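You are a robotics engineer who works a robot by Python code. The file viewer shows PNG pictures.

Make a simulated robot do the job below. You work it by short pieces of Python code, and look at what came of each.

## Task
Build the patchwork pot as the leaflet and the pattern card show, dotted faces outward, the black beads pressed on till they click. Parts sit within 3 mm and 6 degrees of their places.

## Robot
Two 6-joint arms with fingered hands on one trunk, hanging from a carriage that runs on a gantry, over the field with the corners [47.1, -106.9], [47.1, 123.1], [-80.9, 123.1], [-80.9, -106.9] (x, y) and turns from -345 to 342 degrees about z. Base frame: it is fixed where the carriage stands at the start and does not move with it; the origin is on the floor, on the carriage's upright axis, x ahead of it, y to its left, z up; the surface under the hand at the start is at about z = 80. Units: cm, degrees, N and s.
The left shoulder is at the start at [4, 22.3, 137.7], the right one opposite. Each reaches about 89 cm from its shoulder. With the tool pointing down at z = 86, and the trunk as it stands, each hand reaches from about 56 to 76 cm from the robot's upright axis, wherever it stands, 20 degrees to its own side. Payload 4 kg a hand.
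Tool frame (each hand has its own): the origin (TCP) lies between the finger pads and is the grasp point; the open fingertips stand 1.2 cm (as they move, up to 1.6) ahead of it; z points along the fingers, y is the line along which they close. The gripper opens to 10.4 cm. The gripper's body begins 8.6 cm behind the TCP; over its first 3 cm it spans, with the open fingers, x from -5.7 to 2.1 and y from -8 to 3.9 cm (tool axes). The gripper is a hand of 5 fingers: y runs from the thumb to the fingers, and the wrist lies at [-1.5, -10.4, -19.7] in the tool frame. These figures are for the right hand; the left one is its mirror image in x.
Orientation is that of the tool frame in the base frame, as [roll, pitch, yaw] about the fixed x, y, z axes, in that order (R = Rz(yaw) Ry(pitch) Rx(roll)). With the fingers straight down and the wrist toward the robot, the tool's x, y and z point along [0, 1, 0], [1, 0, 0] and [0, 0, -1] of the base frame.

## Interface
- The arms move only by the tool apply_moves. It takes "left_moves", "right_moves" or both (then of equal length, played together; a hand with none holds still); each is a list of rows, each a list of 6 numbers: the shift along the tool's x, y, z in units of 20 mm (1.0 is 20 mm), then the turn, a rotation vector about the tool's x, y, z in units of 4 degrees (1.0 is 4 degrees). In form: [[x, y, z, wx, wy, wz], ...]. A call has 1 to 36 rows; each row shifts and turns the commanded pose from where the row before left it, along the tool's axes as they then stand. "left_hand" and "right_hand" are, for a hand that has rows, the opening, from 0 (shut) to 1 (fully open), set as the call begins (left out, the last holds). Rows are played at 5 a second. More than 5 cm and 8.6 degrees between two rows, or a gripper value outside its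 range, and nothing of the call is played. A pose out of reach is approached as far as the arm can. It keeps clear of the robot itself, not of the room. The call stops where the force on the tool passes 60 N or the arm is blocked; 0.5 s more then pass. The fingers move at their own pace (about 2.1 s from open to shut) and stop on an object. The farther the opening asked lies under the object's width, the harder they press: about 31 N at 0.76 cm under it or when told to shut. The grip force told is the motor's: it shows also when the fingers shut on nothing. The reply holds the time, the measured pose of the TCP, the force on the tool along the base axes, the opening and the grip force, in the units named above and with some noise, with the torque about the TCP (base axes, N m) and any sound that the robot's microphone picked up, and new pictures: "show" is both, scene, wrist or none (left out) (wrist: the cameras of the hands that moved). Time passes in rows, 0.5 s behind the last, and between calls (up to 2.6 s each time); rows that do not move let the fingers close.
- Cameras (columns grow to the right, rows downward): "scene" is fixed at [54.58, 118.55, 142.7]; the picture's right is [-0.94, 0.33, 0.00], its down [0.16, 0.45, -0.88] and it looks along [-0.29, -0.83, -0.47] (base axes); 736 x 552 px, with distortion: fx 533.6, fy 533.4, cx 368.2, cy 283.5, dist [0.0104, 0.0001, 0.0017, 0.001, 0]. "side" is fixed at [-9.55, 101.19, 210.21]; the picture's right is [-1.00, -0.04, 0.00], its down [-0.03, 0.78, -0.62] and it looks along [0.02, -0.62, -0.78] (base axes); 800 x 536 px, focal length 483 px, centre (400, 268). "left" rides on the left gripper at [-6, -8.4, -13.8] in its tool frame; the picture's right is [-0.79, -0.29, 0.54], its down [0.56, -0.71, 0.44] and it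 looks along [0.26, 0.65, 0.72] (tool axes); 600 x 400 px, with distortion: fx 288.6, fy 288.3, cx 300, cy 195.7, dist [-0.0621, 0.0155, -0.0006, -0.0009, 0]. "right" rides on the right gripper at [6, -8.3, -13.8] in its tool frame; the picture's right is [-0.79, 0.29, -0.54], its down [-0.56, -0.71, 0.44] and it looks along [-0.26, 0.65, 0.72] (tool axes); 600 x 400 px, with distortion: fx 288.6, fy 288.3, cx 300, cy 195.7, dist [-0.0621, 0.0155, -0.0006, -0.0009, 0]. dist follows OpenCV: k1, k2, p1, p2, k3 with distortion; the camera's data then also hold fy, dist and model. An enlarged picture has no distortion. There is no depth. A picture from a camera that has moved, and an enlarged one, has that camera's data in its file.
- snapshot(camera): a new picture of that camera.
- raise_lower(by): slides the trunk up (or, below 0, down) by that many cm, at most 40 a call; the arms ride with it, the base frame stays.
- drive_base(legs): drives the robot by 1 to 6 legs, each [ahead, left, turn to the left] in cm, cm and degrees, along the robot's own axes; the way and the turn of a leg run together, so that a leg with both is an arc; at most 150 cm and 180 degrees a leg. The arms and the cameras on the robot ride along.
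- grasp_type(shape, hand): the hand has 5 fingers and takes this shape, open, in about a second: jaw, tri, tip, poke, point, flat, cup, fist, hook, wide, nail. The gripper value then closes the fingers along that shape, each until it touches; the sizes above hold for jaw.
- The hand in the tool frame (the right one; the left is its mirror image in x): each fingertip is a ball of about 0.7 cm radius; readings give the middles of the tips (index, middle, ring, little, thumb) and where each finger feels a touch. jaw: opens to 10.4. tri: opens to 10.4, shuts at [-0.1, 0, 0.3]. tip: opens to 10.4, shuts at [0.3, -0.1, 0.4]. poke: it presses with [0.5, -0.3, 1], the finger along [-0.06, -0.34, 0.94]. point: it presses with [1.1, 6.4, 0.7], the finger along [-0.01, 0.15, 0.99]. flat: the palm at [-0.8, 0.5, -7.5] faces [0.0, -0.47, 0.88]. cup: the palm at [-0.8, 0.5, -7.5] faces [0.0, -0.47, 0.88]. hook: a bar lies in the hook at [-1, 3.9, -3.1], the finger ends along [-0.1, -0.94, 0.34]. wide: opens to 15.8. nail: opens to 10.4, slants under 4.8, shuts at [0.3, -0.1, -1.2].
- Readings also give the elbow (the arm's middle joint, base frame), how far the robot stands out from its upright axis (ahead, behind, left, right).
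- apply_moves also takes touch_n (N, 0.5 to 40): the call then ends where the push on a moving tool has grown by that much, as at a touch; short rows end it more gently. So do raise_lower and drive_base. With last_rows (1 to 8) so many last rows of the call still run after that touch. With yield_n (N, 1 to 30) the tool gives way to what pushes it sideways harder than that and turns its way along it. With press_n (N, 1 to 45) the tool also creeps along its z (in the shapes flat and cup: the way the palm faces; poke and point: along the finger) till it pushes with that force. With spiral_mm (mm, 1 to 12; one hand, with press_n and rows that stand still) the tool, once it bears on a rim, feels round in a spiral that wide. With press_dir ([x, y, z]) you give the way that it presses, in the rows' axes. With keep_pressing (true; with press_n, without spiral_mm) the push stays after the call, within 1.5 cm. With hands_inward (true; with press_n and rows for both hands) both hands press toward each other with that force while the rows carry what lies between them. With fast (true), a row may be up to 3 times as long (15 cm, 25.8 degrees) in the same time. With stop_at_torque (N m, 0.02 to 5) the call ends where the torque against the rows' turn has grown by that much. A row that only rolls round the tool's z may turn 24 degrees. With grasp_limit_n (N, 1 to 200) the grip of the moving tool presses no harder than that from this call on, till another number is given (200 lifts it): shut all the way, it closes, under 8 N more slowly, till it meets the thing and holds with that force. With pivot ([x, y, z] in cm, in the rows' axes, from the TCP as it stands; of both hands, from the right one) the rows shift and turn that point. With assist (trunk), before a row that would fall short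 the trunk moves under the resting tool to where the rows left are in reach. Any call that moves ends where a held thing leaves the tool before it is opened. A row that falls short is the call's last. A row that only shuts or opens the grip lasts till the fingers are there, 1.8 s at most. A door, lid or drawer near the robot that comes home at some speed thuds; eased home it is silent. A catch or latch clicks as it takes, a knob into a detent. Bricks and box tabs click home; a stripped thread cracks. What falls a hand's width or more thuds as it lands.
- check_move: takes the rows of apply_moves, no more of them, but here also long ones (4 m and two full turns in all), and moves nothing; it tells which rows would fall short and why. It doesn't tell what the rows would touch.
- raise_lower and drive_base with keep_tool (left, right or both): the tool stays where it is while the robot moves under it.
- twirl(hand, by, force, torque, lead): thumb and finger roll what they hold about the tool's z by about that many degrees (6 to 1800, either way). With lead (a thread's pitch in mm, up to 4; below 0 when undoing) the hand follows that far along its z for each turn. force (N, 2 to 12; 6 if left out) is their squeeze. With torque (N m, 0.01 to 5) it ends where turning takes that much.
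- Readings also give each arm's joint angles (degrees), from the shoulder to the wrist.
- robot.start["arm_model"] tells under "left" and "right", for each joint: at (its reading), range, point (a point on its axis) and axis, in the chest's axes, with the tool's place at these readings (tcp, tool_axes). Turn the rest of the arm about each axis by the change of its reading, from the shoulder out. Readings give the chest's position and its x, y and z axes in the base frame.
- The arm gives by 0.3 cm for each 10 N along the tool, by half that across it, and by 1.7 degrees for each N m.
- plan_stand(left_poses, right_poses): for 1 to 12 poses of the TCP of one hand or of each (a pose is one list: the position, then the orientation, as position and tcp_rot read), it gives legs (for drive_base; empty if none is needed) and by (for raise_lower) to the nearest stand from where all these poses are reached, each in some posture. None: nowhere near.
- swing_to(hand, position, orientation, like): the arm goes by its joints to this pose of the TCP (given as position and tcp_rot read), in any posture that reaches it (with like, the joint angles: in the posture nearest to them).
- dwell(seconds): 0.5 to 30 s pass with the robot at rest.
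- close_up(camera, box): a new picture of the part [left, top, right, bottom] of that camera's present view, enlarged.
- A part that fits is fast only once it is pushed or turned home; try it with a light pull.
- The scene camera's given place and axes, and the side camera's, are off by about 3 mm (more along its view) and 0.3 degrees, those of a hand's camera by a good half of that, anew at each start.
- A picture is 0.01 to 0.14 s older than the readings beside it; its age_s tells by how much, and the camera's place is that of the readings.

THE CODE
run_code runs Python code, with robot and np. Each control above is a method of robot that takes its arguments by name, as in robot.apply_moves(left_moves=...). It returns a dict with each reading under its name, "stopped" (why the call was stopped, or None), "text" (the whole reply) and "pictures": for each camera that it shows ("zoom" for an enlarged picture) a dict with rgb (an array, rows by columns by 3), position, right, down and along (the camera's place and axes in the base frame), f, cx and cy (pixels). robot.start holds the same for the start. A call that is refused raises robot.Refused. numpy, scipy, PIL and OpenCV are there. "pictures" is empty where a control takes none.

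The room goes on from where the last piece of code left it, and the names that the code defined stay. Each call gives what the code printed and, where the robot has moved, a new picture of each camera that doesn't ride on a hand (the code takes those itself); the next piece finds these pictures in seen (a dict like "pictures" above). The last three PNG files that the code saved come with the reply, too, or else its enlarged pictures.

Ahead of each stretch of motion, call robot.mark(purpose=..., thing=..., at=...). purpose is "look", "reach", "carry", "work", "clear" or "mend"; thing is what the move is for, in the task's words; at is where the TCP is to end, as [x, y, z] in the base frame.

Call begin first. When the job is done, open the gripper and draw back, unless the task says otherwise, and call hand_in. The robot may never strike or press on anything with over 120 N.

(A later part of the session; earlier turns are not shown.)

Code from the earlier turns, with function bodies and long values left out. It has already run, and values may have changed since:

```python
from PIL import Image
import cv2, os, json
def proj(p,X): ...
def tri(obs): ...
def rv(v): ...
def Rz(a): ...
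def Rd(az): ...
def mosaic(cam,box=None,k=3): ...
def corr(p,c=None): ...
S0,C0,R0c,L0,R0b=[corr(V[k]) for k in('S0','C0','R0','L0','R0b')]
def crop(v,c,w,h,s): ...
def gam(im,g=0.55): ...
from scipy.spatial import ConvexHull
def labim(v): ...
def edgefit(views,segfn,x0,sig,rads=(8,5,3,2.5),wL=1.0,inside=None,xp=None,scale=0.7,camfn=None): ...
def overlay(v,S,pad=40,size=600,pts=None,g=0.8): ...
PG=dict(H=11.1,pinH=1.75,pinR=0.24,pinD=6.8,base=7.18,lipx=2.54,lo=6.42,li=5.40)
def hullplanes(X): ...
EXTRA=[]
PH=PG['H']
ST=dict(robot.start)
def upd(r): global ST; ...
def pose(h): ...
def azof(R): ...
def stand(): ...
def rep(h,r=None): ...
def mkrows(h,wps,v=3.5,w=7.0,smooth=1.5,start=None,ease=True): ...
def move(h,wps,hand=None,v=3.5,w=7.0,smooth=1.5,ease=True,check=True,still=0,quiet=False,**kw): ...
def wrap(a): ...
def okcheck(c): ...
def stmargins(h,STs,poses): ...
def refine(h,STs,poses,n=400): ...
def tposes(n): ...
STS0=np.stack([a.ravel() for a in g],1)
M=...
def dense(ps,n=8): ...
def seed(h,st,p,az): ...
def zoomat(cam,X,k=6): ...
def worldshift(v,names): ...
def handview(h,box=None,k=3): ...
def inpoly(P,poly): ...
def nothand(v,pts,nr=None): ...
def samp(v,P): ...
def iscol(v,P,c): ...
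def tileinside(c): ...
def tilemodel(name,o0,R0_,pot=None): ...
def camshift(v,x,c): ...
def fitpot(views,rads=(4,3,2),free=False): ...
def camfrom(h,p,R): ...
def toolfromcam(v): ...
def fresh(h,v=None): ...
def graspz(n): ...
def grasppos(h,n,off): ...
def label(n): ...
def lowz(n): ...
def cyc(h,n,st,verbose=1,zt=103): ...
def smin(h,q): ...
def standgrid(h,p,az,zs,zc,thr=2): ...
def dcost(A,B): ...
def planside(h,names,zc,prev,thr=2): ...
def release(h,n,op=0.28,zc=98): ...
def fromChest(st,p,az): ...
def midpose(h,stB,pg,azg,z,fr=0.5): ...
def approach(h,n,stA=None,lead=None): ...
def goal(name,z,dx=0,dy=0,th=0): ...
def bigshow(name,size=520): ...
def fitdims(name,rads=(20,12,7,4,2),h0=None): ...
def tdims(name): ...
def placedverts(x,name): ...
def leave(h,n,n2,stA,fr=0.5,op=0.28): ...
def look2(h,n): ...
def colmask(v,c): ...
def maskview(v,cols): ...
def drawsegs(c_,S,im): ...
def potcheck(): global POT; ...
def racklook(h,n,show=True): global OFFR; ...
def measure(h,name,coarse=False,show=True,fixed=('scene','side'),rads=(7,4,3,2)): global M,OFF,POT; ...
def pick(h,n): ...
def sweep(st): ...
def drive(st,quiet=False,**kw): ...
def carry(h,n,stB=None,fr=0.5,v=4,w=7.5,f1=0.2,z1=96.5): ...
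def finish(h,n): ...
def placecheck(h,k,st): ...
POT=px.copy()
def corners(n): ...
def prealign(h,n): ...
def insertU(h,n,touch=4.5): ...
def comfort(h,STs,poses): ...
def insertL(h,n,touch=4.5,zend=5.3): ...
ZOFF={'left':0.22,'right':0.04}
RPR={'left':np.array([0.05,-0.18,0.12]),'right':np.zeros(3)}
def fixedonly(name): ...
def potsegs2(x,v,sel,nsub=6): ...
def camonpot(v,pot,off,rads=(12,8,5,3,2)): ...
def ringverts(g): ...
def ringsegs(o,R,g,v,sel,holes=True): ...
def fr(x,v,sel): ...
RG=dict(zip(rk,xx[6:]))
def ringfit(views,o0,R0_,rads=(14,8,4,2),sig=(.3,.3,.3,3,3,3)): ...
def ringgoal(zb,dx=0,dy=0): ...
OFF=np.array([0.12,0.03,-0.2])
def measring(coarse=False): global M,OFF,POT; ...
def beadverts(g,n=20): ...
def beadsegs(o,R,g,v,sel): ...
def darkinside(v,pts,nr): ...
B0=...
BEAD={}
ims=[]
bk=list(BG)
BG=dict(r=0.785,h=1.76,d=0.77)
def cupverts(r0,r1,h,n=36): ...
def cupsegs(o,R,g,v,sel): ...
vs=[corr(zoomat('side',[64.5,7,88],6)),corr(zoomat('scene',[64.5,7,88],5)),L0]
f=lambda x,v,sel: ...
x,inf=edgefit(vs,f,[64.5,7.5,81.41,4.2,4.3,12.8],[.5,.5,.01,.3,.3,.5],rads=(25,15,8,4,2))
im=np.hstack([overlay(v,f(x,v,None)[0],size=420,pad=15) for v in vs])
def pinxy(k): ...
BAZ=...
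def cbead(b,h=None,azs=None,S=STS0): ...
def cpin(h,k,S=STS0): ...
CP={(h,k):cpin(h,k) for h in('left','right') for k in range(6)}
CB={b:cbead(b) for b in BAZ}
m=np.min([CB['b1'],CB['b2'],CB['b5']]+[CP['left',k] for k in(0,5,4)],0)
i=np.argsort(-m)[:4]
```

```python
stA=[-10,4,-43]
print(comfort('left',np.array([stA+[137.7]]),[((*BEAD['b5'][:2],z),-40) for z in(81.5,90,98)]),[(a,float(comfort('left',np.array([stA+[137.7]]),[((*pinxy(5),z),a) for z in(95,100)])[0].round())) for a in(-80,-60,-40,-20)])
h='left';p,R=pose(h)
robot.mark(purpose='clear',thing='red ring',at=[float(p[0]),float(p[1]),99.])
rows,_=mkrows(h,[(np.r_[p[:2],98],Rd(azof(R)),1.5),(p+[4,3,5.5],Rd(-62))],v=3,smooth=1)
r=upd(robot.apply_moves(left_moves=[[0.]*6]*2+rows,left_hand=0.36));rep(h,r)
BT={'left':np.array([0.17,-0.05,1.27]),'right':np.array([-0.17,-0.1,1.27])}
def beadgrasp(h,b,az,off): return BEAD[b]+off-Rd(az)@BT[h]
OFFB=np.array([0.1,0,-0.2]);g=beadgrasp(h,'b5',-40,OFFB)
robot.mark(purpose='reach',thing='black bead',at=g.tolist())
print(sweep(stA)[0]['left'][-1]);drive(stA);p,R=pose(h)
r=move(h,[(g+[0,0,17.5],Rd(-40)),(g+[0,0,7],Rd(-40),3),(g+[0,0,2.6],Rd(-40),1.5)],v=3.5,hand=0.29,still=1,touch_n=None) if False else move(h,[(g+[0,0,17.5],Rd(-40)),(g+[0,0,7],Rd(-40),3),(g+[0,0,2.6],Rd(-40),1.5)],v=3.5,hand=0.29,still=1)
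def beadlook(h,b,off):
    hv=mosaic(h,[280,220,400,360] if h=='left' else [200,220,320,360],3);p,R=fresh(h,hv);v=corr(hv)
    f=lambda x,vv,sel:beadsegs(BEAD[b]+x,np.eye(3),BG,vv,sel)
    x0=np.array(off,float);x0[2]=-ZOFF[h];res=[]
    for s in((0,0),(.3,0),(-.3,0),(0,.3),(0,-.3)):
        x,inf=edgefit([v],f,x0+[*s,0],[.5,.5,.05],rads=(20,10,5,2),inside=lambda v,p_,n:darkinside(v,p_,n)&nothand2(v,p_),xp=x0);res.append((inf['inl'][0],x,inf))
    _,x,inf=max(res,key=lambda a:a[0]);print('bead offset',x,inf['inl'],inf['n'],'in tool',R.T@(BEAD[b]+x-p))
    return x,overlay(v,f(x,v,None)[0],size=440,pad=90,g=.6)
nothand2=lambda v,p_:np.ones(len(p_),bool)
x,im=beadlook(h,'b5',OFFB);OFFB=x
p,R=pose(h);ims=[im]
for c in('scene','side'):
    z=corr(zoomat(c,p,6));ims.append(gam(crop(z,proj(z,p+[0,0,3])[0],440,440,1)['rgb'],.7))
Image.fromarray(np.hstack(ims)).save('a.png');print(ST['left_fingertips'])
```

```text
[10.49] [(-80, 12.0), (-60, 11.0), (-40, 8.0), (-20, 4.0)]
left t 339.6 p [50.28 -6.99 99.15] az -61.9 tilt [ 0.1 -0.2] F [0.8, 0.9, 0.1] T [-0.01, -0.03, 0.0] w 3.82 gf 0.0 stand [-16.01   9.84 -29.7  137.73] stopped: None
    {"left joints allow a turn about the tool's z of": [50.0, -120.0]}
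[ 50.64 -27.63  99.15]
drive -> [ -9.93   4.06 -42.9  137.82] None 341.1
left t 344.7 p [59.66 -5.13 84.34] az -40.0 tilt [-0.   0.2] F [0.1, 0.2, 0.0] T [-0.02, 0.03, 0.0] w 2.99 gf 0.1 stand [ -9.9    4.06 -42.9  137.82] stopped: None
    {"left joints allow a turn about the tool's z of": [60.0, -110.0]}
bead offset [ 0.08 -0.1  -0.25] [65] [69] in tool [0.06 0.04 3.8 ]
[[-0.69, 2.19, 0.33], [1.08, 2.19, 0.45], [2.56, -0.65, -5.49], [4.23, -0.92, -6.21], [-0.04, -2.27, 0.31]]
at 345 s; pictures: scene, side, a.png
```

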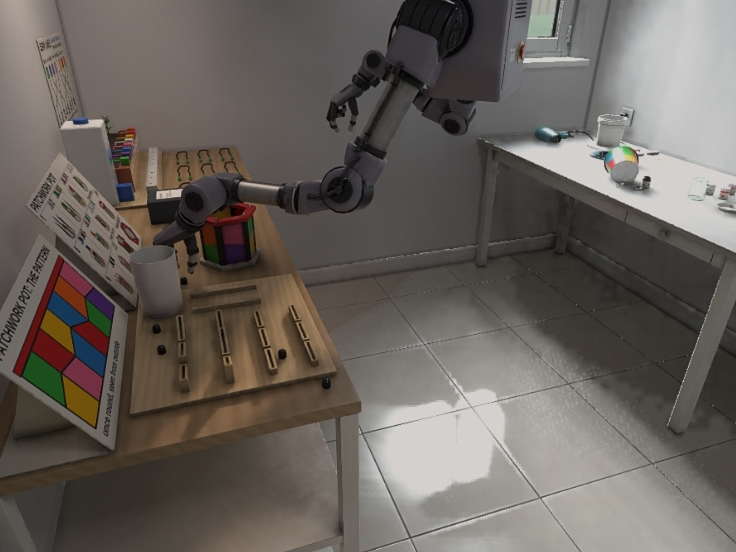

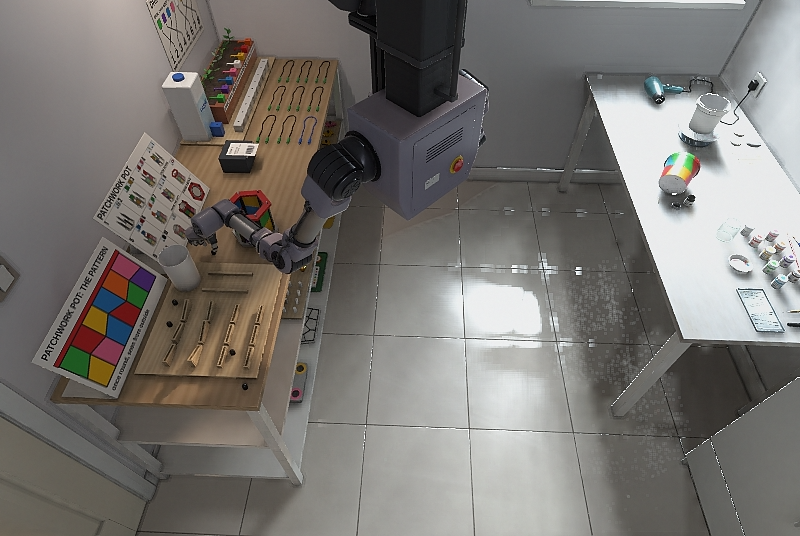

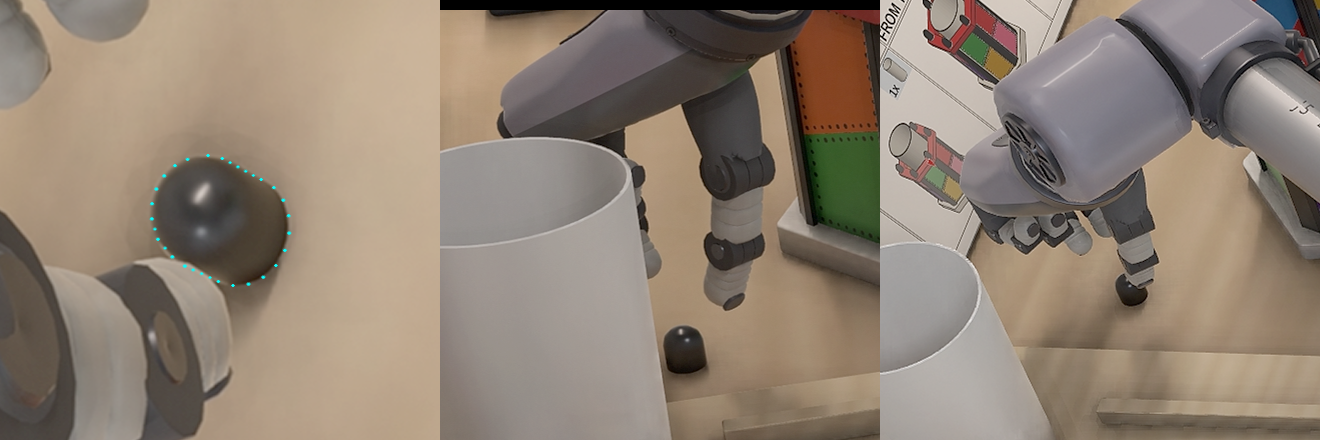

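```python
g=beadgrasp('left','b5',-40,OFFB);print(g)
rows,_=mkrows('left',[(g+[0,0,0.5],Rd(-40),0.8),(g+[0,0,-0.45],Rd(-40),0.15)],smooth=0.7)
r=upd(robot.apply_moves(left_moves=rows+[[0,0,-0.06,0,0,0]],touch_n=2.5,last_rows=1));rep('left',r)
x,im=beadlook('left','b5',OFFB);p,R=pose('left');print(p)
z=corr(zoomat('scene',p,6));Image.fromarray(np.hstack([im,gam(crop(z,proj(z,p+[0,0,1])[0],220,220,2)['rgb'],.7)])).save('a.png')
```

```text
[59.79 -5.24 81.54]
left t 347.4 p [59.8  -5.22 81.45] az -40.0 tilt [-0.   0.2] F [-0.2, 0.1, -0.6] T [-0.01, -0.03, -0.01] w 2.99 gf 0.0 stand [ -9.91   4.06 -42.9  137.82] stopped: None
    {"left joints allow a turn about the tool's z of": [50.0, -90.0]}
bead offset [ 0.14  0.05 -0.25] [61] [64] in tool [ 0.22 -0.1   0.96]
[59.85 -5.17 81.23]
at 347 s; pictures: scene, side, a.png
```

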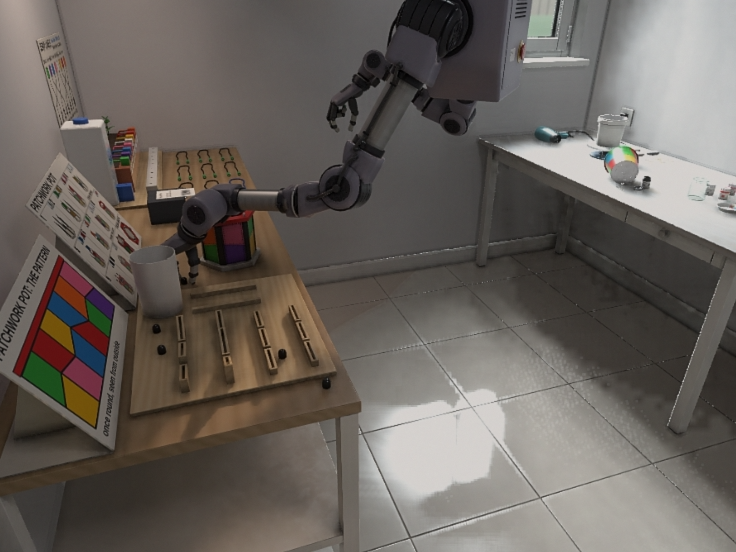

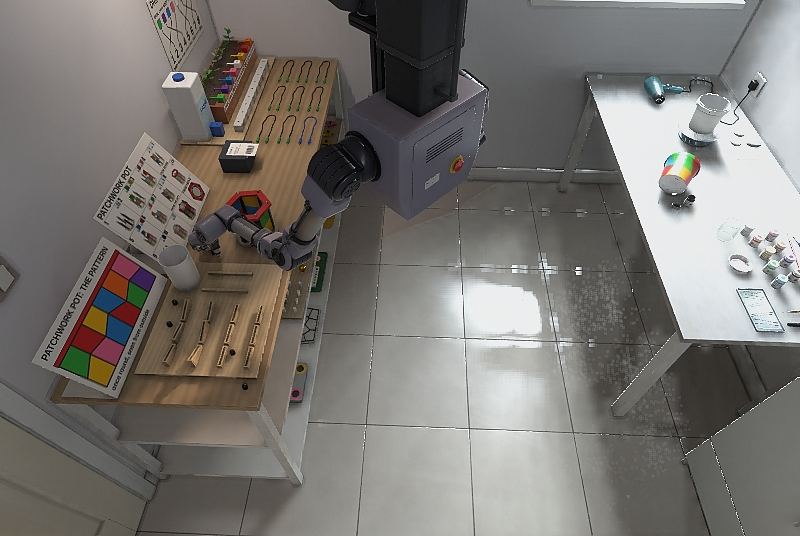

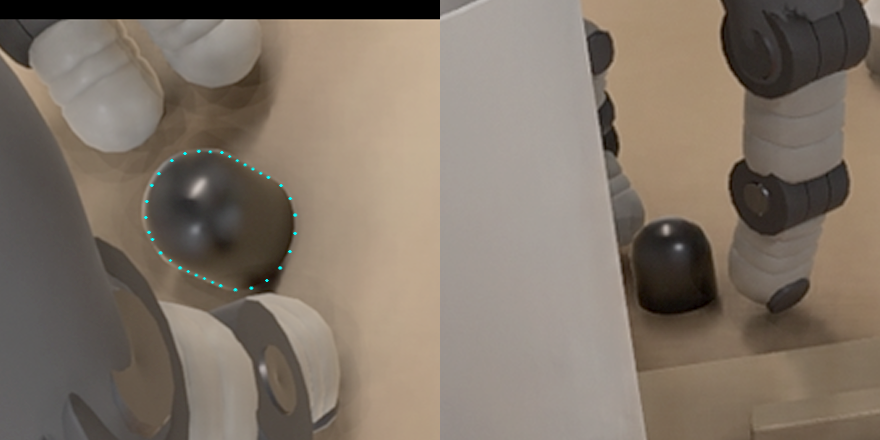

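```python
r=upd(robot.apply_moves(left_moves=[[0,0,0.075,0,0,0]]+[[0.]*6]*4,left_hand=0,grasp_limit_n=20));rep('left',r);print(ST['left_fingertips'])
x,im=beadlook('left','b5',OFFB);p,R=pose('left');print(p)
z=corr(zoomat('scene',p,6));Image.fromarray(np.hstack([im,gam(crop(z,proj(z,p+[0,0,1])[0],220,220,2)['rgb'],.7)])).save('a.png')
```

```text
left t 348.9 p [59.76 -5.29 81.33] az -40.0 tilt [-0.   0.2] F [-0.4, 0.4, 0.6] T [0.0, 0.05, 0.02] w 0.92 gf 19.9 stand [ -9.91   4.06 -42.9  137.82] stopped: None
    {'left_mean force': [0.03, -0.11, 0.25], 'left_touch': [[-0.45, 0.68, 0.31], [0.73, 0.67, 0.29], None, None, [-0.03, -0.62, 0.15]], 'right_mean force': [0.05, 0.0, 0.06], "left joints allow a turn about the tool's z of": [50.0, -90.0]}
[[-0.56, 0.97, 0.41], [1.01, 1.04, 0.3], [2.65, -0.67, -5.79], [4.21, -1.04, -6.38], [0.0, -1.17, 0.22]]
bead offset [ 0.17  0.02 -0.21] [41] [43] in tool [ 0.15 -0.    0.74]
[59.86 -5.08 81.05]
at 349 s; pictures: scene, side, a.png
```

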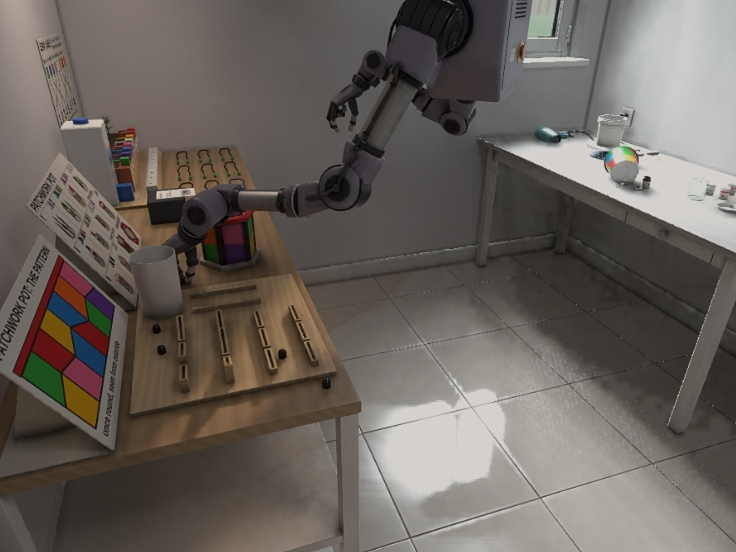

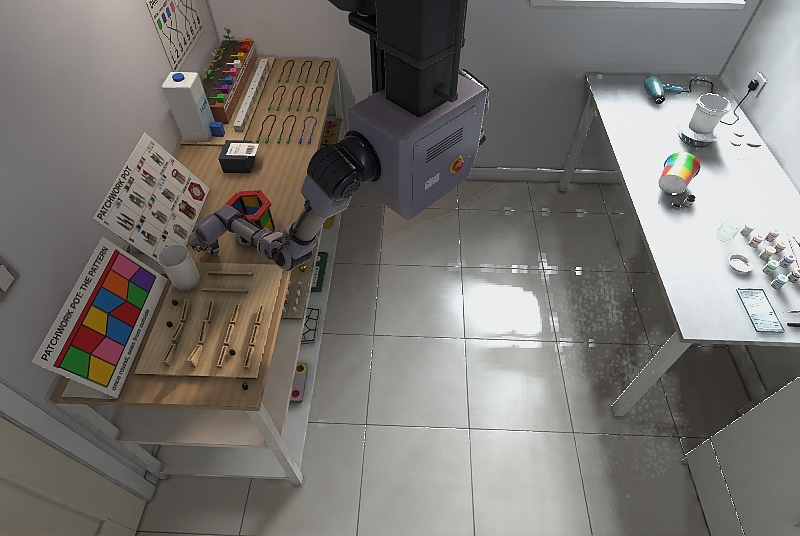

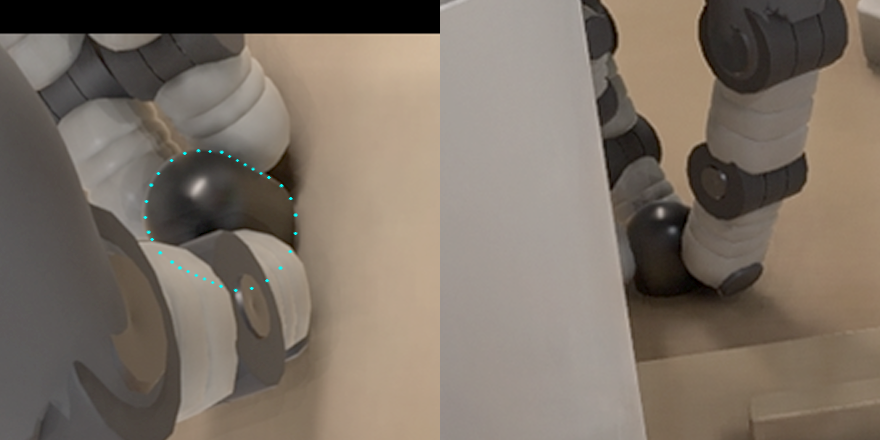

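```python
GB=dict(o=np.array([0.15,0.0,0.76]),R=np.diag([-1.,1,-1]))
PINTOP=PH+PG['pinH'];RTOP=PH+RG['t'];beadson=[]
def beadgoal(k,zb,az,dx=0,dy=0):
    """zb: bead's underside above the base; upright bead"""
    ax=GB['R'][:,2];R=Rd(az);a=R@ax;w=np.cross(a,[0,0,1.]);R=rv(w*np.arcsin(min(1,np.linalg.norm(w)))/max(1e-9,np.linalg.norm(w)))@R
    return np.r_[pinxy(k)+[dx,dy],POT[2]+zb]-R@GB['o']+OFF,R
RP=np.r_[POT[:3]+[0,0,RTOP],POT[3]]
def ringplanes():
    X=ringverts(RG)@Rz(RP[3]).T+RP[:3];return [hullplanes(X[[k,(k+1)%6,6+k,6+(k+1)%6,12+k,12+(k+1)%6,18+k,18+(k+1)%6]]) for k in range(6)]
def pinsegs(v,ks):
    S=[];cam=np.array(v['position'])
    for k in ks:
        a=np.r_[pinxy(k),POT[2]+RTOP+0.12];b=np.r_[pinxy(k),POT[2]+PINTOP-PG['pinR']]
        u=np.cross(b-a,cam-b);u*=PG['pinR']/np.linalg.norm(u);w=np.cross(cam-b,u);w*=PG['pinR']/np.linalg.norm(w)
        if w[2]<0:w=-w
        S+=[(a+u,b+u),(a-u,b-u),(b+w*.97+u*.4,b+w*.97-u*.4)]
    return np.array(S).reshape(-1,2,3)
def topsegs(v,sel):
    s1,s2=(None,None) if sel is None else sel
    S1,s1=ringsegs(RP[:3],Rz(RP[3]),RG,v,s1,holes=False);S2,s2=potsegs2(POT,v,s2)
    return np.vstack([S1,S2,pinsegs(v,[k for k in range(6) if k not in beadson])]),(s1,s2)
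def measbead(h,k,tilt=True,show=True):
    global OFF,M,POT,RP
    hv=mosaic(h,[240,130,480,400] if h=='left' else [120,130,360,400],3);p,R=fresh(h,hv);hv=corr(hv);labim(hv)
    fv=[corr(zoomat(c,POT[:3]+[0,0,9],5 if c=='scene' else 6)) for c in('scene','side')]
    EXTRA[:]=ringplanes()
    px,inf=fitpot(fv,rads=(5,3,2));print('pot moved',px[:4]-POT[:4],inf['inl'],end=' ')
    if min(inf['inl'])>170 and(np.abs((px-POT)[:2]).max()>0.03 or abs(px[3]-POT[3])>0.15): POT=px.copy();POT[4:]=0;print('(updated)',end=' ')
    o,Rr,inf=ringfit(fv,RP[:3],Rz(RP[3]),rads=(5,3,2),sig=(.1,.1,.05,.05,.05,.7));RP=np.r_[o,np.degrees(np.arctan2(Rr[1,0],Rr[0,0]))];print('ring',RP-POT[:4],inf['inl'])
    c=POT[:3]+[0,0,PH];x0=np.r_[-OFF[:2],ZOFF[h],RPR[h]]
    cx,inf=edgefit([hv],lambda x,vv,sel:topsegs(vv,sel),x0,[.3,.3,.15,.25,.25,.3],rads=(16,10,6,3,2),wL=.6,inside=nothand,camfn=lambda x,vv:camshift(vv,x,c))
    hc=camshift(hv,cx,c);print('camshift',cx,inf['inl'],inf['n'],inf['sd'][:3]);OFF=-cx[:3]
    o0=p-OFF+R@GB['o'];R0_=R@GB['R'];pin=np.r_[pinxy(k),POT[2]]
    pf=lambda x:(o0+x[:3]+R0_@[0,0,.7]-rv(np.radians([x[3],x[4],0]))@R0_@[0,0,.7],rv(np.radians([x[3],x[4],0]))@R0_)
    f=lambda x,vv,sel:beadsegs(*pf(x),BG,vv,sel)
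    x,inf=edgefit([hc]+fv,f,np.zeros(5),[.15,.15,.15]+[4 if tilt else .01]*2,rads=(6,4,2),inside=darkinside);o,Rb=pf(x)
    print('bead rel pin',o-pin,'axis',np.degrees(Rb[:2,2]),inf['inl'],inf['n'],inf['sd'])
    GB['o']=R.T@(o-p+OFF);GB['R']=R.T@Rb;print('in hand',GB['o'],np.degrees(GB['R'][:2,2]));M=dict(hc=hc,fv=fv,rel=o-pin,ax=np.degrees(Rb[:2,2]))
    if show:
        ims=[]
        for v in [hc]+fv:
            cen=o+[0,0,0.2];w=v['f']*(7 if v is hc else 5.5)/np.linalg.norm(v['position']-cen);c_=crop(v,proj(v,cen)[0],w,w,420/w)
            ims.append(drawsegs(c_,np.vstack([f(x,v,None)[0],pinsegs(v,[k]),ringsegs(RP[:3],Rz(RP[3]),RG,v,None,False)[0]]),cv2.resize(gam(c_['rgb'],.6),(420,420))))
        Image.fromarray(np.hstack(ims)).save('a.png')
OFF=np.array([0.15,0,-0.22]);pg,Rg=beadgoal(5,PINTOP+0.7,-65);p,R=pose('left')
robot.mark(purpose='carry',thing='black bead',at=beadgoal(5,RTOP,-65)[0].tolist())
r=move('left',[(p+[0,0,2],R,1.2),(np.r_[p[:2],94],R),(np.r_[p[:2]+[-1,-2],98.8],Rd(-45)),(pg+[0,0,2.5],Rg),(pg,Rg,0.9)],v=3.5,still=1)
measbead('left',5)
```

```text
left t 352.5 p [ 51.33 -21.06  96.34] az -65.1 tilt [-0.3 -0.2] F [1.1, 0.2, -0.7] T [0.02, 0.0, -0.01] w 0.78 gf 19.7 stand [ -9.91   4.06 -42.9  137.82] stopped: None
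    {'left_touch': [[-0.4, 0.75, 0.34], [0.75, 0.67, 0.33], None, None, [-0.03, -0.65, 0.06]], "left joints allow a turn about the tool's z of": [80.0, -130.0]}
pot moved [ 0.   -0.01  0.    0.01] [214, 144] ring [-0.   -0.08 12.2   0.07] [259, 273]
camshift [-0.22 -0.04  0.33 -0.18  0.07 -0.07] [357] [368] [0.01 0.01 0.01]
bead rel pin [-0.15 -0.03 13.9 ] axis [ 1.09 -1.27] [36, 17, 1] [43, 17, 3] [0.02 0.02 0.03 1.44 1.49]
in hand [0.14 0.05 0.61] [0.28 1.78]
at 353 s; pictures: scene, side, a.png
```

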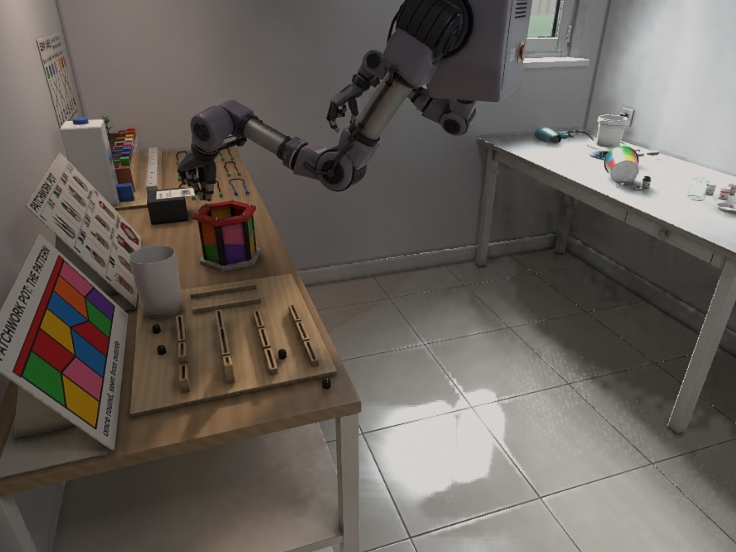

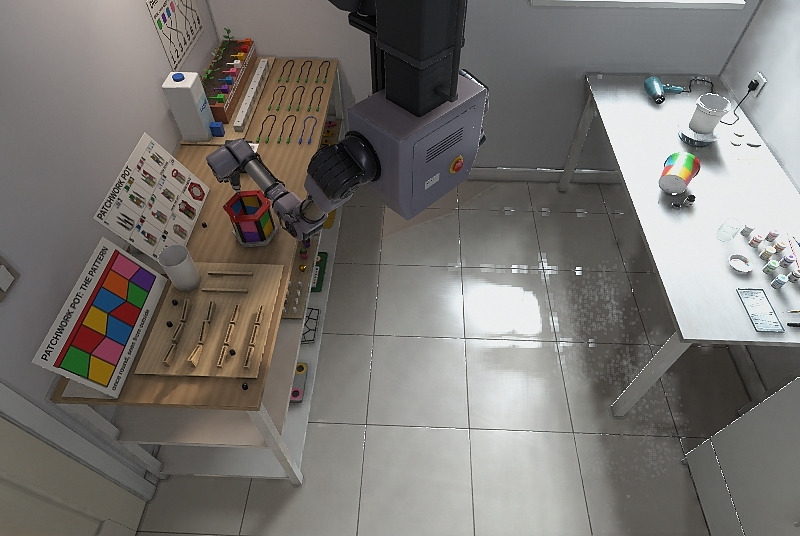

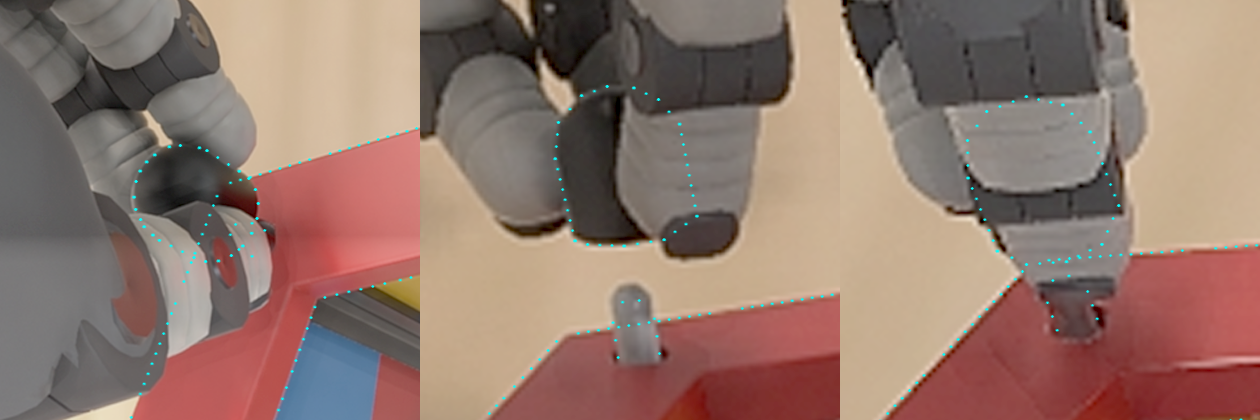

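```python
RTOP=12.19
r=move('left',[(*beadgoal(5,13.45,-65),0.25),(*beadgoal(5,13.0,-65),0.2),(*beadgoal(5,RTOP+0.05,-65),0.15)],w=1.5,smooth=0.7,touch_n=4)
print(r['text'][:0]);measbead('left',5)
```

```text
left t 355.4 p [ 51.62 -21.16  94.74] az -65.1 tilt [-1.8  0.6] F [-0.2, -1.0, -1.7] T [-0.06, -0.06, 0.04] w 0.76 gf 19.5 stand [ -9.92   4.06 -42.9  137.81] stopped: stopped in row 11 (left hand): the force on the tool changed by as much as was asked; the commanded pose now lies on the row's line, as far along as the tool got
    {'left_touch': [[-0.57, 0.77, 0.35], [0.55, 0.66, 1.03], None, None, [0.04, -0.58, 0.1]], "left joints allow a turn about the tool's z of": [80.0, -130.0], 'heard': 'snap', 'stopped in row 11 (left hand)': "the force on the tool changed by as much as was asked; the commanded pose now lies on the row's line, as far along as the tool got"}

pot moved [ 0.02  0.01 -0.    0.02] [239, 159] ring [ 0.01 -0.09 12.2   0.07] [241, 250]
camshift [-0.21  0.    0.23 -0.2   0.03  0.02] [354] [369] [0.   0.01 0.01]
bead rel pin [ 0.05  0.01 12.33] axis [1.96 0.2 ] [27, 14, 2] [32, 15, 4] [0.03 0.02 0.03 1.93 2.6 ]
in hand [0.08 0.01 0.55] [2.42 2.35]
at 355 s; pictures: scene, side, a.png
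```

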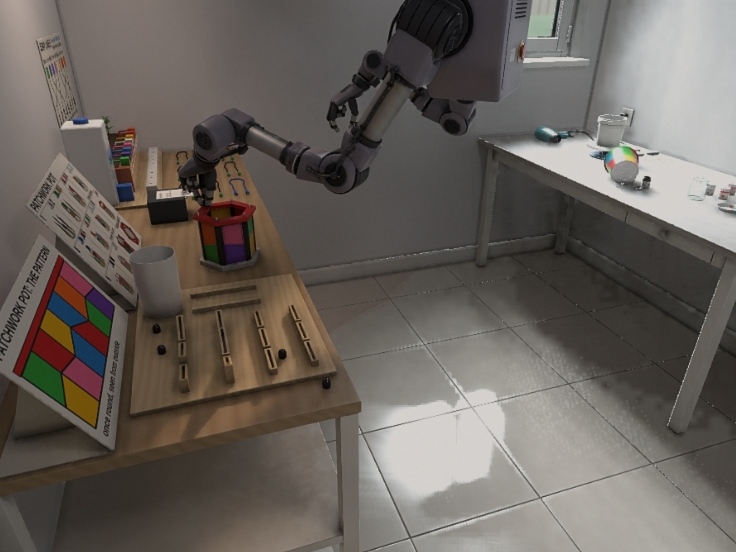

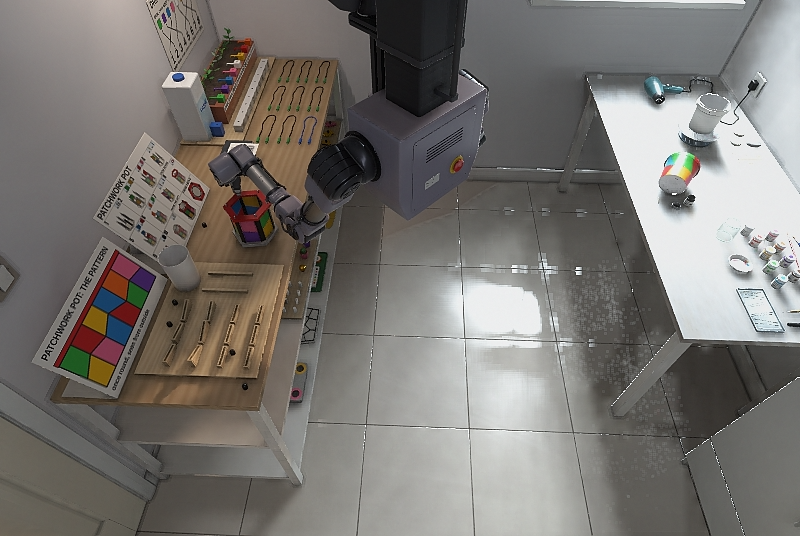

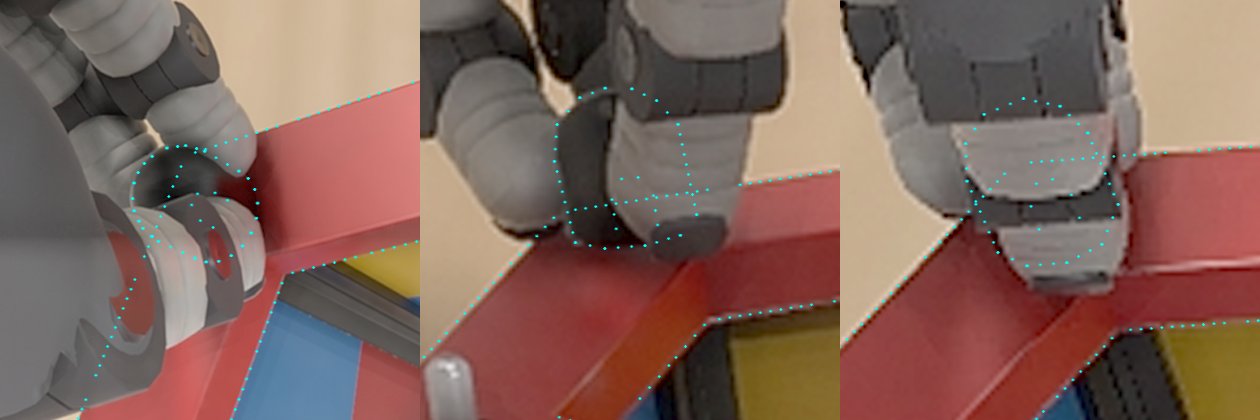

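```python
import inspect
print(BT,GB,OFF,OFFB,BEAD,beadson)
print(pose('left'),pose('right'),stand())
s=robot.snapshot(camera='left')
from PIL import Image
Image.fromarray(s['pictures']['left']['rgb']).resize((1200,800),Image.LANCZOS).save('a.png')
```

```text
{'left': array([ 0.17, -0.05,  1.27]), 'right': array([-0.17, -0.1 ,  1.27])} {'o': array([0.08, 0.01, 0.55]), 'R': array([[-1.  , -0.  ,  0.04],
       [ 0.  ,  1.  ,  0.04],
       [-0.04,  0.04, -1.  ]])} [ 0.21 -0.   -0.23] [ 0.08 -0.1  -0.25] {'b1': array([65.76, 17.04, 81.41]), 'b2': array([64.77, 25.1 , 81.41]), 'b3': array([42.83, 33.97, 81.41]), 'b4': array([36.81, 44.19, 80.52]), 'b5': array([59.78, -4.98, 80.52]), 'b6': array([ 66.85, -17.75,  80.52])} []
(array([ 51.79, -21.09,  94.54]), array([[ 0.91,  0.42,  0.02],
       [ 0.42, -0.91, -0.02],
       [ 0.01,  0.03, -1.  ]])) (array([  3.95, -54.11, 103.84]), array([[ 0.14,  0.99, -0.  ],
       [ 0.99, -0.14,  0.  ],
       [ 0.  , -0.  , -1.  ]])) [ -9.92   4.06 -42.9  137.81]
at 355 s; pictures: a.png
```

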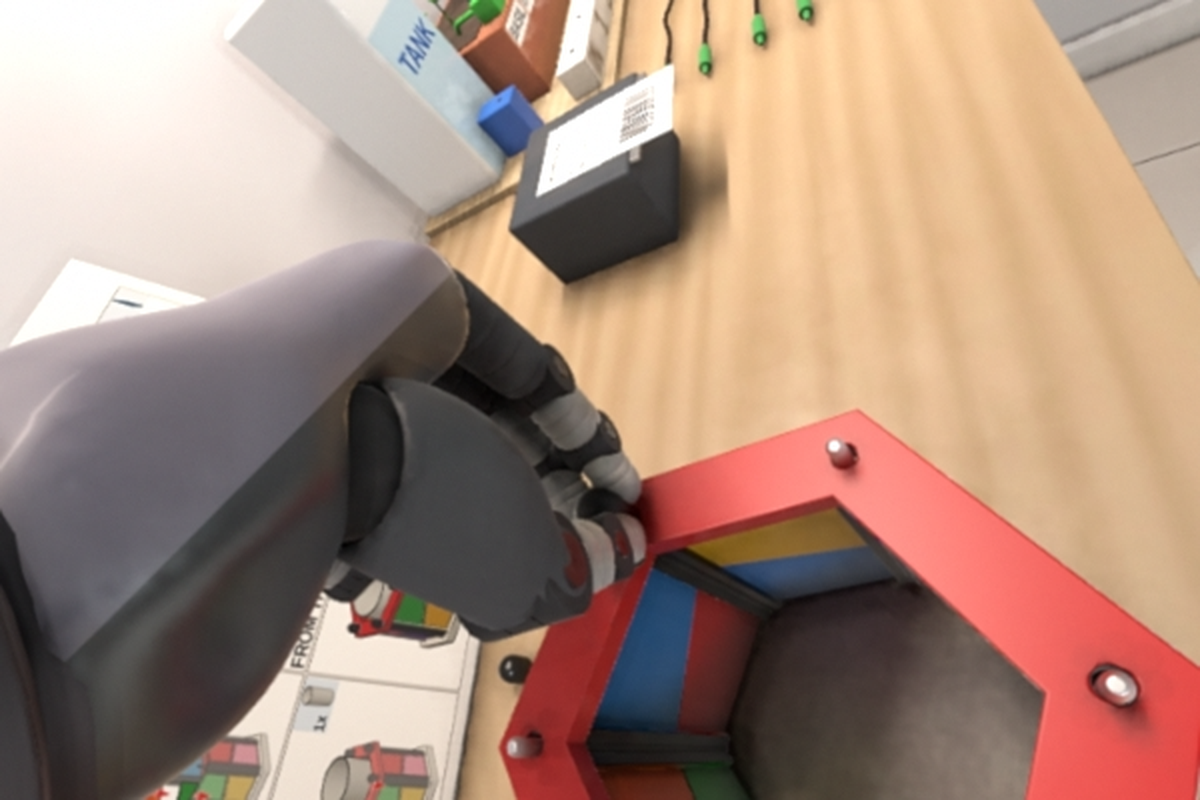

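```python
r=upd(robot.dwell(seconds=0.5));print(r['text'])
```

```text
time_s: 355.9
left_position: [51.62, -21.15, 94.75]
left_tcp_rot: [178.2, -0.6, 24.9]
left_force: [-0.9, -0.3, -1.0]
left_mean force: [-0.07, -0.28, -1.81]
left_wrist_torque: [-0.02, -0.09, 0.03]
left_grip_width: 0.63
left_gripper_force: 20.0
left_shape: tri
left_fingertips: [[-0.68, 0.74, 0.29], [0.97, 0.99, 0.36], [2.71, -0.43, -6.56], [4.23, -0.73, -7.08], [0.0, -0.86, 0.26]]
left_touch: [[-0.51, 0.72, 0.24], [0.57, 0.56, 0.96], -, -, [-0.02, -0.57, 0.18]]
left_joint angles: [26.1, 0.8, 0.0, 83.3, 14.6, -73.1, -22.0]
left_elbow: [21.44, 6.04, 108.21]
right_position: [3.95, -54.11, 103.85]
right_tcp_rot: [-180.0, 0.0, 82.0]
right_force: [-0.9, 0.7, 0.2]
right_mean force: [-0.03, -0.53, 0.11]
right_wrist_torque: [-0.04, 0.0, -0.04]
right_grip_width: 2.84
right_gripper_force: 0.1
right_shape: tri
right_fingertips: [[0.74, 2.2, 0.45], [-0.97, 2.13, 0.42], [-2.59, -0.72, -5.5], [-4.12, -0.98, -6.24], [0.07, -2.21, 0.3]]
right_joint angles: [12.8, 30.5, 0.0, 115.2, 48.5, -88.7, -16.5]
right_elbow: [-27.27, -34.21, 109.71]
trunk travel left (down, up): [-55.0, 25.0]
robot x, y, heading: [-10.03, 3.99, -42.9]
stands out: [67.4, 9.4, 33.3, 47.0]
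chest position: [-9.92, 4.06, 137.82]
chest axes: [[0.73, -0.6835, -0.0001], [0.6835, 0.73, 0.0], [0.0001, 0.0, 1.0]]
at 356 s; pictures: scene, side
```

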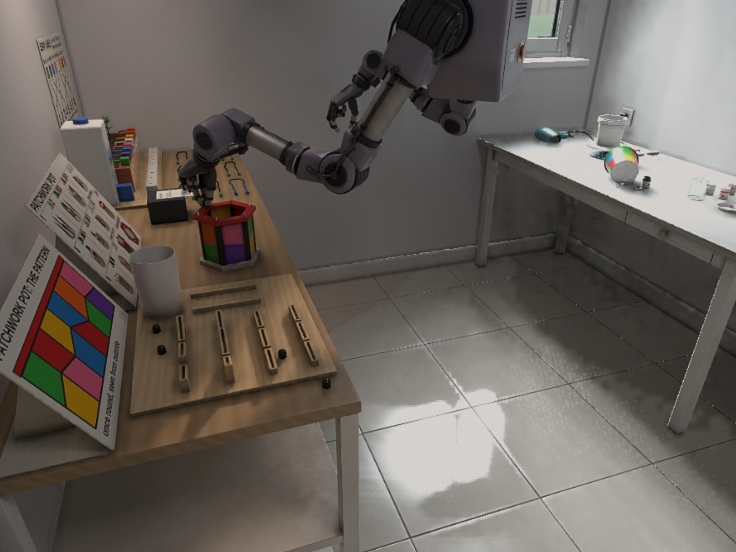

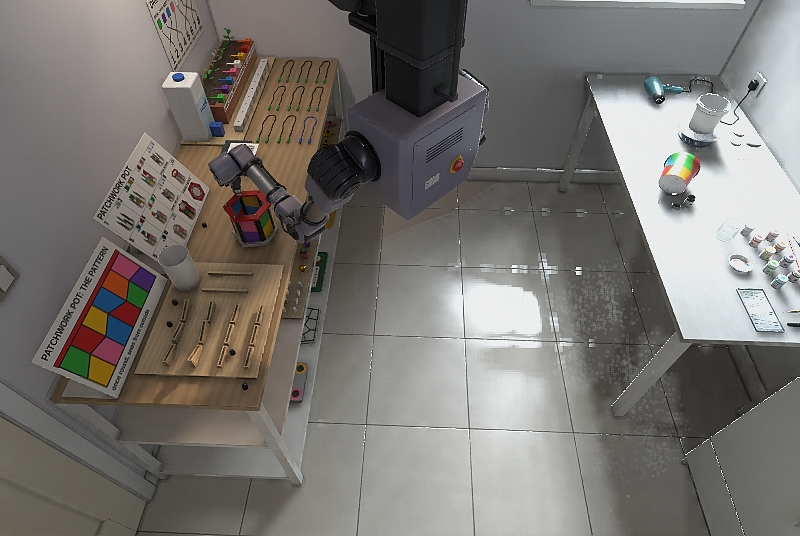

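```python
print(BAZ)
s=stand();S=np.array([s,[-12,21,-50,137.8],[-12,16,-50,137.8],[-12,24,-50,137.8],[-9,20,-45,137.8],[-10,18,-43,137.8],[-12,18,-43,137.8]])
for b in('b1','b2'):print(b,cbead(b,S=S))
for k in range(5):print(k,cpin('left',k,S=S))
azs=np.arange(-120,61,10)
for st in S[1:]:
    print(st)
    for k in (3,4):print(' ',k,np.round([comfort('left',st[None],[((*pinxy(k),z),a) for z in(95,100)])[0] for a in azs],0))
    for b in('b1','b2'):print(' ',b,np.round([comfort('left',st[None],[((*BEAD[b][:2],z),a) for z in(82.4,90,98)])[0] for a in azs],0))
print(azs)
```

```text
{'b1': ('left', [-32]), 'b2': ('left', [-42, -50, -60]), 'b3': ('left', [-102, 102]), 'b4': ('left', [-10, 0, 10, 20]), 'b5': ('left', [-40]), 'b6': ('right', [-80])}
b1 [ 4.58  6.95 10.27  7.85 11.06  8.05  1.66]
b2 [-9.54  3.26 -7.04  8.57  9.03 10.46  5.44]
0 [12.    9.88 11.41  0.44  8.46  8.34  5.54]
1 [12.   12.   12.   11.82 11.72 11.79 11.91]
2 [ 9.83 11.7  12.   11.84  7.35  7.16  8.7 ]
3 [ 7.3   9.81 10.55  9.2   3.21  3.34  4.94]
4 [ 8.77  5.46 10.22 -2.89 -1.38 -1.51 -0.31]
[-12.   21.  -50.  137.8]
  3 [  8.  10.   9.   8.   6.   3.   1.  -2.  -4.  -6.  -8.  -9.  -9.  -9. -10. -12. -13. -13. -15.]
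  4 [-13. -11.  -5.   3.   5.   5.   3.   1.  -0.  -2.  -4.  -9. -12. -14. -15. -15. -15. -15. -15.]
  b1 [-15. -15. -15. -14. -11.  -9.  -1.   2.   6.   7.   7.   7.   5.   2.  -1.  -5.  -9. -12. -14.]
  b2 [-15. -15. -15. -15.  -7.  -4.   3.   2.   3.   6.   8.  11.  11.  10.   9.   7.   4.  -1.  -7.]
[-12.   16.  -50.  137.8]
  3 [  5.   8.  10.  11.  10.   7.   4.   1.  -2.  -4.  -6.  -7.  -8.  -8.  -8.  -8.  -6.  -8. -11.]
  4 [  2.   7.   9.  10.  10.   8.   6.   4.   2.  -0.  -2.  -3.  -4.  -5.  -8. -12. -15. -15. -15.]
  b1 [-15. -15. -15. -15. -13. -10.   1.   6.   9.  11.  11.  11.  11.   9.   6.   2.  -3. -11. -13.]
  b2 [-15. -15. -15. -14. -13.  -6.  -7.  -8.  -7.  -7.  -5.  -3.   2.   7.   9.   9.   7.   3.  -3.]
[-12.   24.  -50.  137.8]
  3 [  5.   9.   8.   6.   4.   2.  -1.  -3.  -5.  -7.  -8.  -8.  -9.  -9. -12. -15. -15. -15. -15.]
  4 [-15. -14. -10.  -5.  -3.  -3.  -4.  -5.  -6.  -7. -10. -12. -14. -15. -15. -15. -15. -15. -15.]
  b1 [-15. -15. -15. -15. -15. -14.  -2.   3.   7.   8.   8.   6.   4.   0.  -4. -10. -15. -15. -15.]
  b2 [-15. -15. -15. -14.  -9.  -6.   4.   8.   9.  10.  11.  11.  11.  10.   8.   4.  -0.  -7. -10.]
[ -9.   20.  -45.  137.8]
  3 [  3.   3.   2.  -1.  -3.  -6.  -9. -12. -14. -15. -15. -15. -15. -15. -15. -15. -15. -15. -15.]
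  4 [-10.  -7.  -5.  -3.  -1.  -3.  -5.  -7.  -9. -11. -12. -13. -15. -15. -15. -15. -15. -15. -15.]
  b1 [-15. -15. -15. -15.  -9.   0.   6.  10.  11.  11.  11.  11.  10.   9.   5.   0.  -6. -12. -15.]
  b2 [-15. -15. -13. -10.  -3.   4.   8.   9.   9.  10.  11.  12.  12.  11.  11.  10.   7.   2.  -3.]
[-10.   18.  -43.  137.8]
  3 [  3.   3.   2.  -0.  -3.  -6.  -9. -12. -14. -15. -15. -15. -15. -15. -15. -15. -15. -15. -15.]
  4 [-10.  -6.  -5.  -3.  -2.  -3.  -5.  -7.  -9. -11. -13. -13. -15. -15. -15. -15. -15. -15. -15.]
  b1 [-15. -15. -15. -15. -12.  -5.   1.   5.   7.   8.   8.   8.   7.   5.   2.  -3.  -7. -12. -15.]
  b2 [-15. -15. -15. -14.  -9.  -0.   5.   9.  11.  11.  12.  12.  12.  11.  11.   9.   6.  -0.  -7.]
[-12.   18.  -43.  137.8]
  3 [  2.   5.   4.   2.  -0.  -3.  -6.  -9. -11. -13. -14. -15. -15. -15. -15. -15. -15. -15. -15.]
  4 [-13. -11.  -8.  -4.  -1.  -0.  -2.  -4.  -6.  -8. -10. -12. -14. -15. -15. -15. -15. -15. -15.]
  b1 [-15. -15. -15. -15. -14. -11.  -7.  -3.   0.   2.   2.   2.   0.  -2.  -5.  -8. -11. -14. -15.]
  b2 [-15. -15. -15. -15. -13.  -8.  -4.   3.   6.   8.   9.   9.   9.   8.   6.   3.  -1.  -6. -11.]
[-120 -110 -100  -90  -80  -70  -60  -50  -40  -30  -20  -10    0   10   20   30   40   50   60]
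at 356 s; pictures: none, as the robot has not moved
```

```python
G=np.array([[x,y,t,137.8] for x in np.arange(-18,0,1.) for y in np.arange(10,28,1.) for t in np.arange(-66,-36,2.)])
c1=cbead('b1',S=G);c2=cbead('b2',azs=[-42,-50],S=G);p4=cpin('left',4,S=G);p3=cpin('left',3,S=G)
m=np.min([c1,c2,p4,p3],0);ii=np.argsort(-m)[:12]
for i in ii:print(G[i],m[i],c1[i],c2[i],p4[i],p3[i])
```

```text
[-11.   12.  -42.  137.8] 4.808599071475026 9.08306371983111 5.597241497442422 6.79908023190359 4.808599071475026
[-13.   20.  -48.  137.8] 4.789364678742858 5.020343579472381 5.542188362012266 4.789364678742858 9.716804873858003
[-12.   14.  -44.  137.8] 4.777575725213778 6.54872185219048 4.777575725213778 5.12047806847981 7.154123895444945
[-12.   11.  -40.  137.8] 4.653257140678759 5.02146769945434 4.653257140678759 6.353546288116333 4.697051460576209
[-11.   13.  -42.  137.8] 4.487994499931231 9.224704039477421 7.347489576116955 6.14609933916723 4.487994499931231
[-12.   19.  -48.  137.8] 4.4809024419873955 7.009197345635827 4.4809024419873955 4.654152359518509 8.871010373592588
[-13.   21.  -50.  137.8] 4.435368082493597 4.435368082493597 4.7233904486787655 5.330075201276601 10.289539358698223
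[-13.   19.  -48.  137.8] 4.386637269956153 4.386637269956153 4.773242174665237 5.300344862216226 9.352978320339322
[-12.   13.  -42.  137.8] 4.350766641310637 7.941175370974325 5.508345621831408 4.350766641310637 5.622732115545822
[-13.   18.  -48.  137.8] 4.247672465607478 4.247672465607478 4.36094618044401 5.738904991365649 9.414183710085858
[-12.   16.  -46.  137.8] 4.181656252243658 6.600686072648502 4.181656252243658 5.020072703789572 8.361286438857363
[-10.   15.  -44.  137.8] 4.112759546635978 10.230589665885965 4.112759546635978 5.551735082577496 4.319675605501455
at 356 s; pictures: none, as the robot has not moved
```

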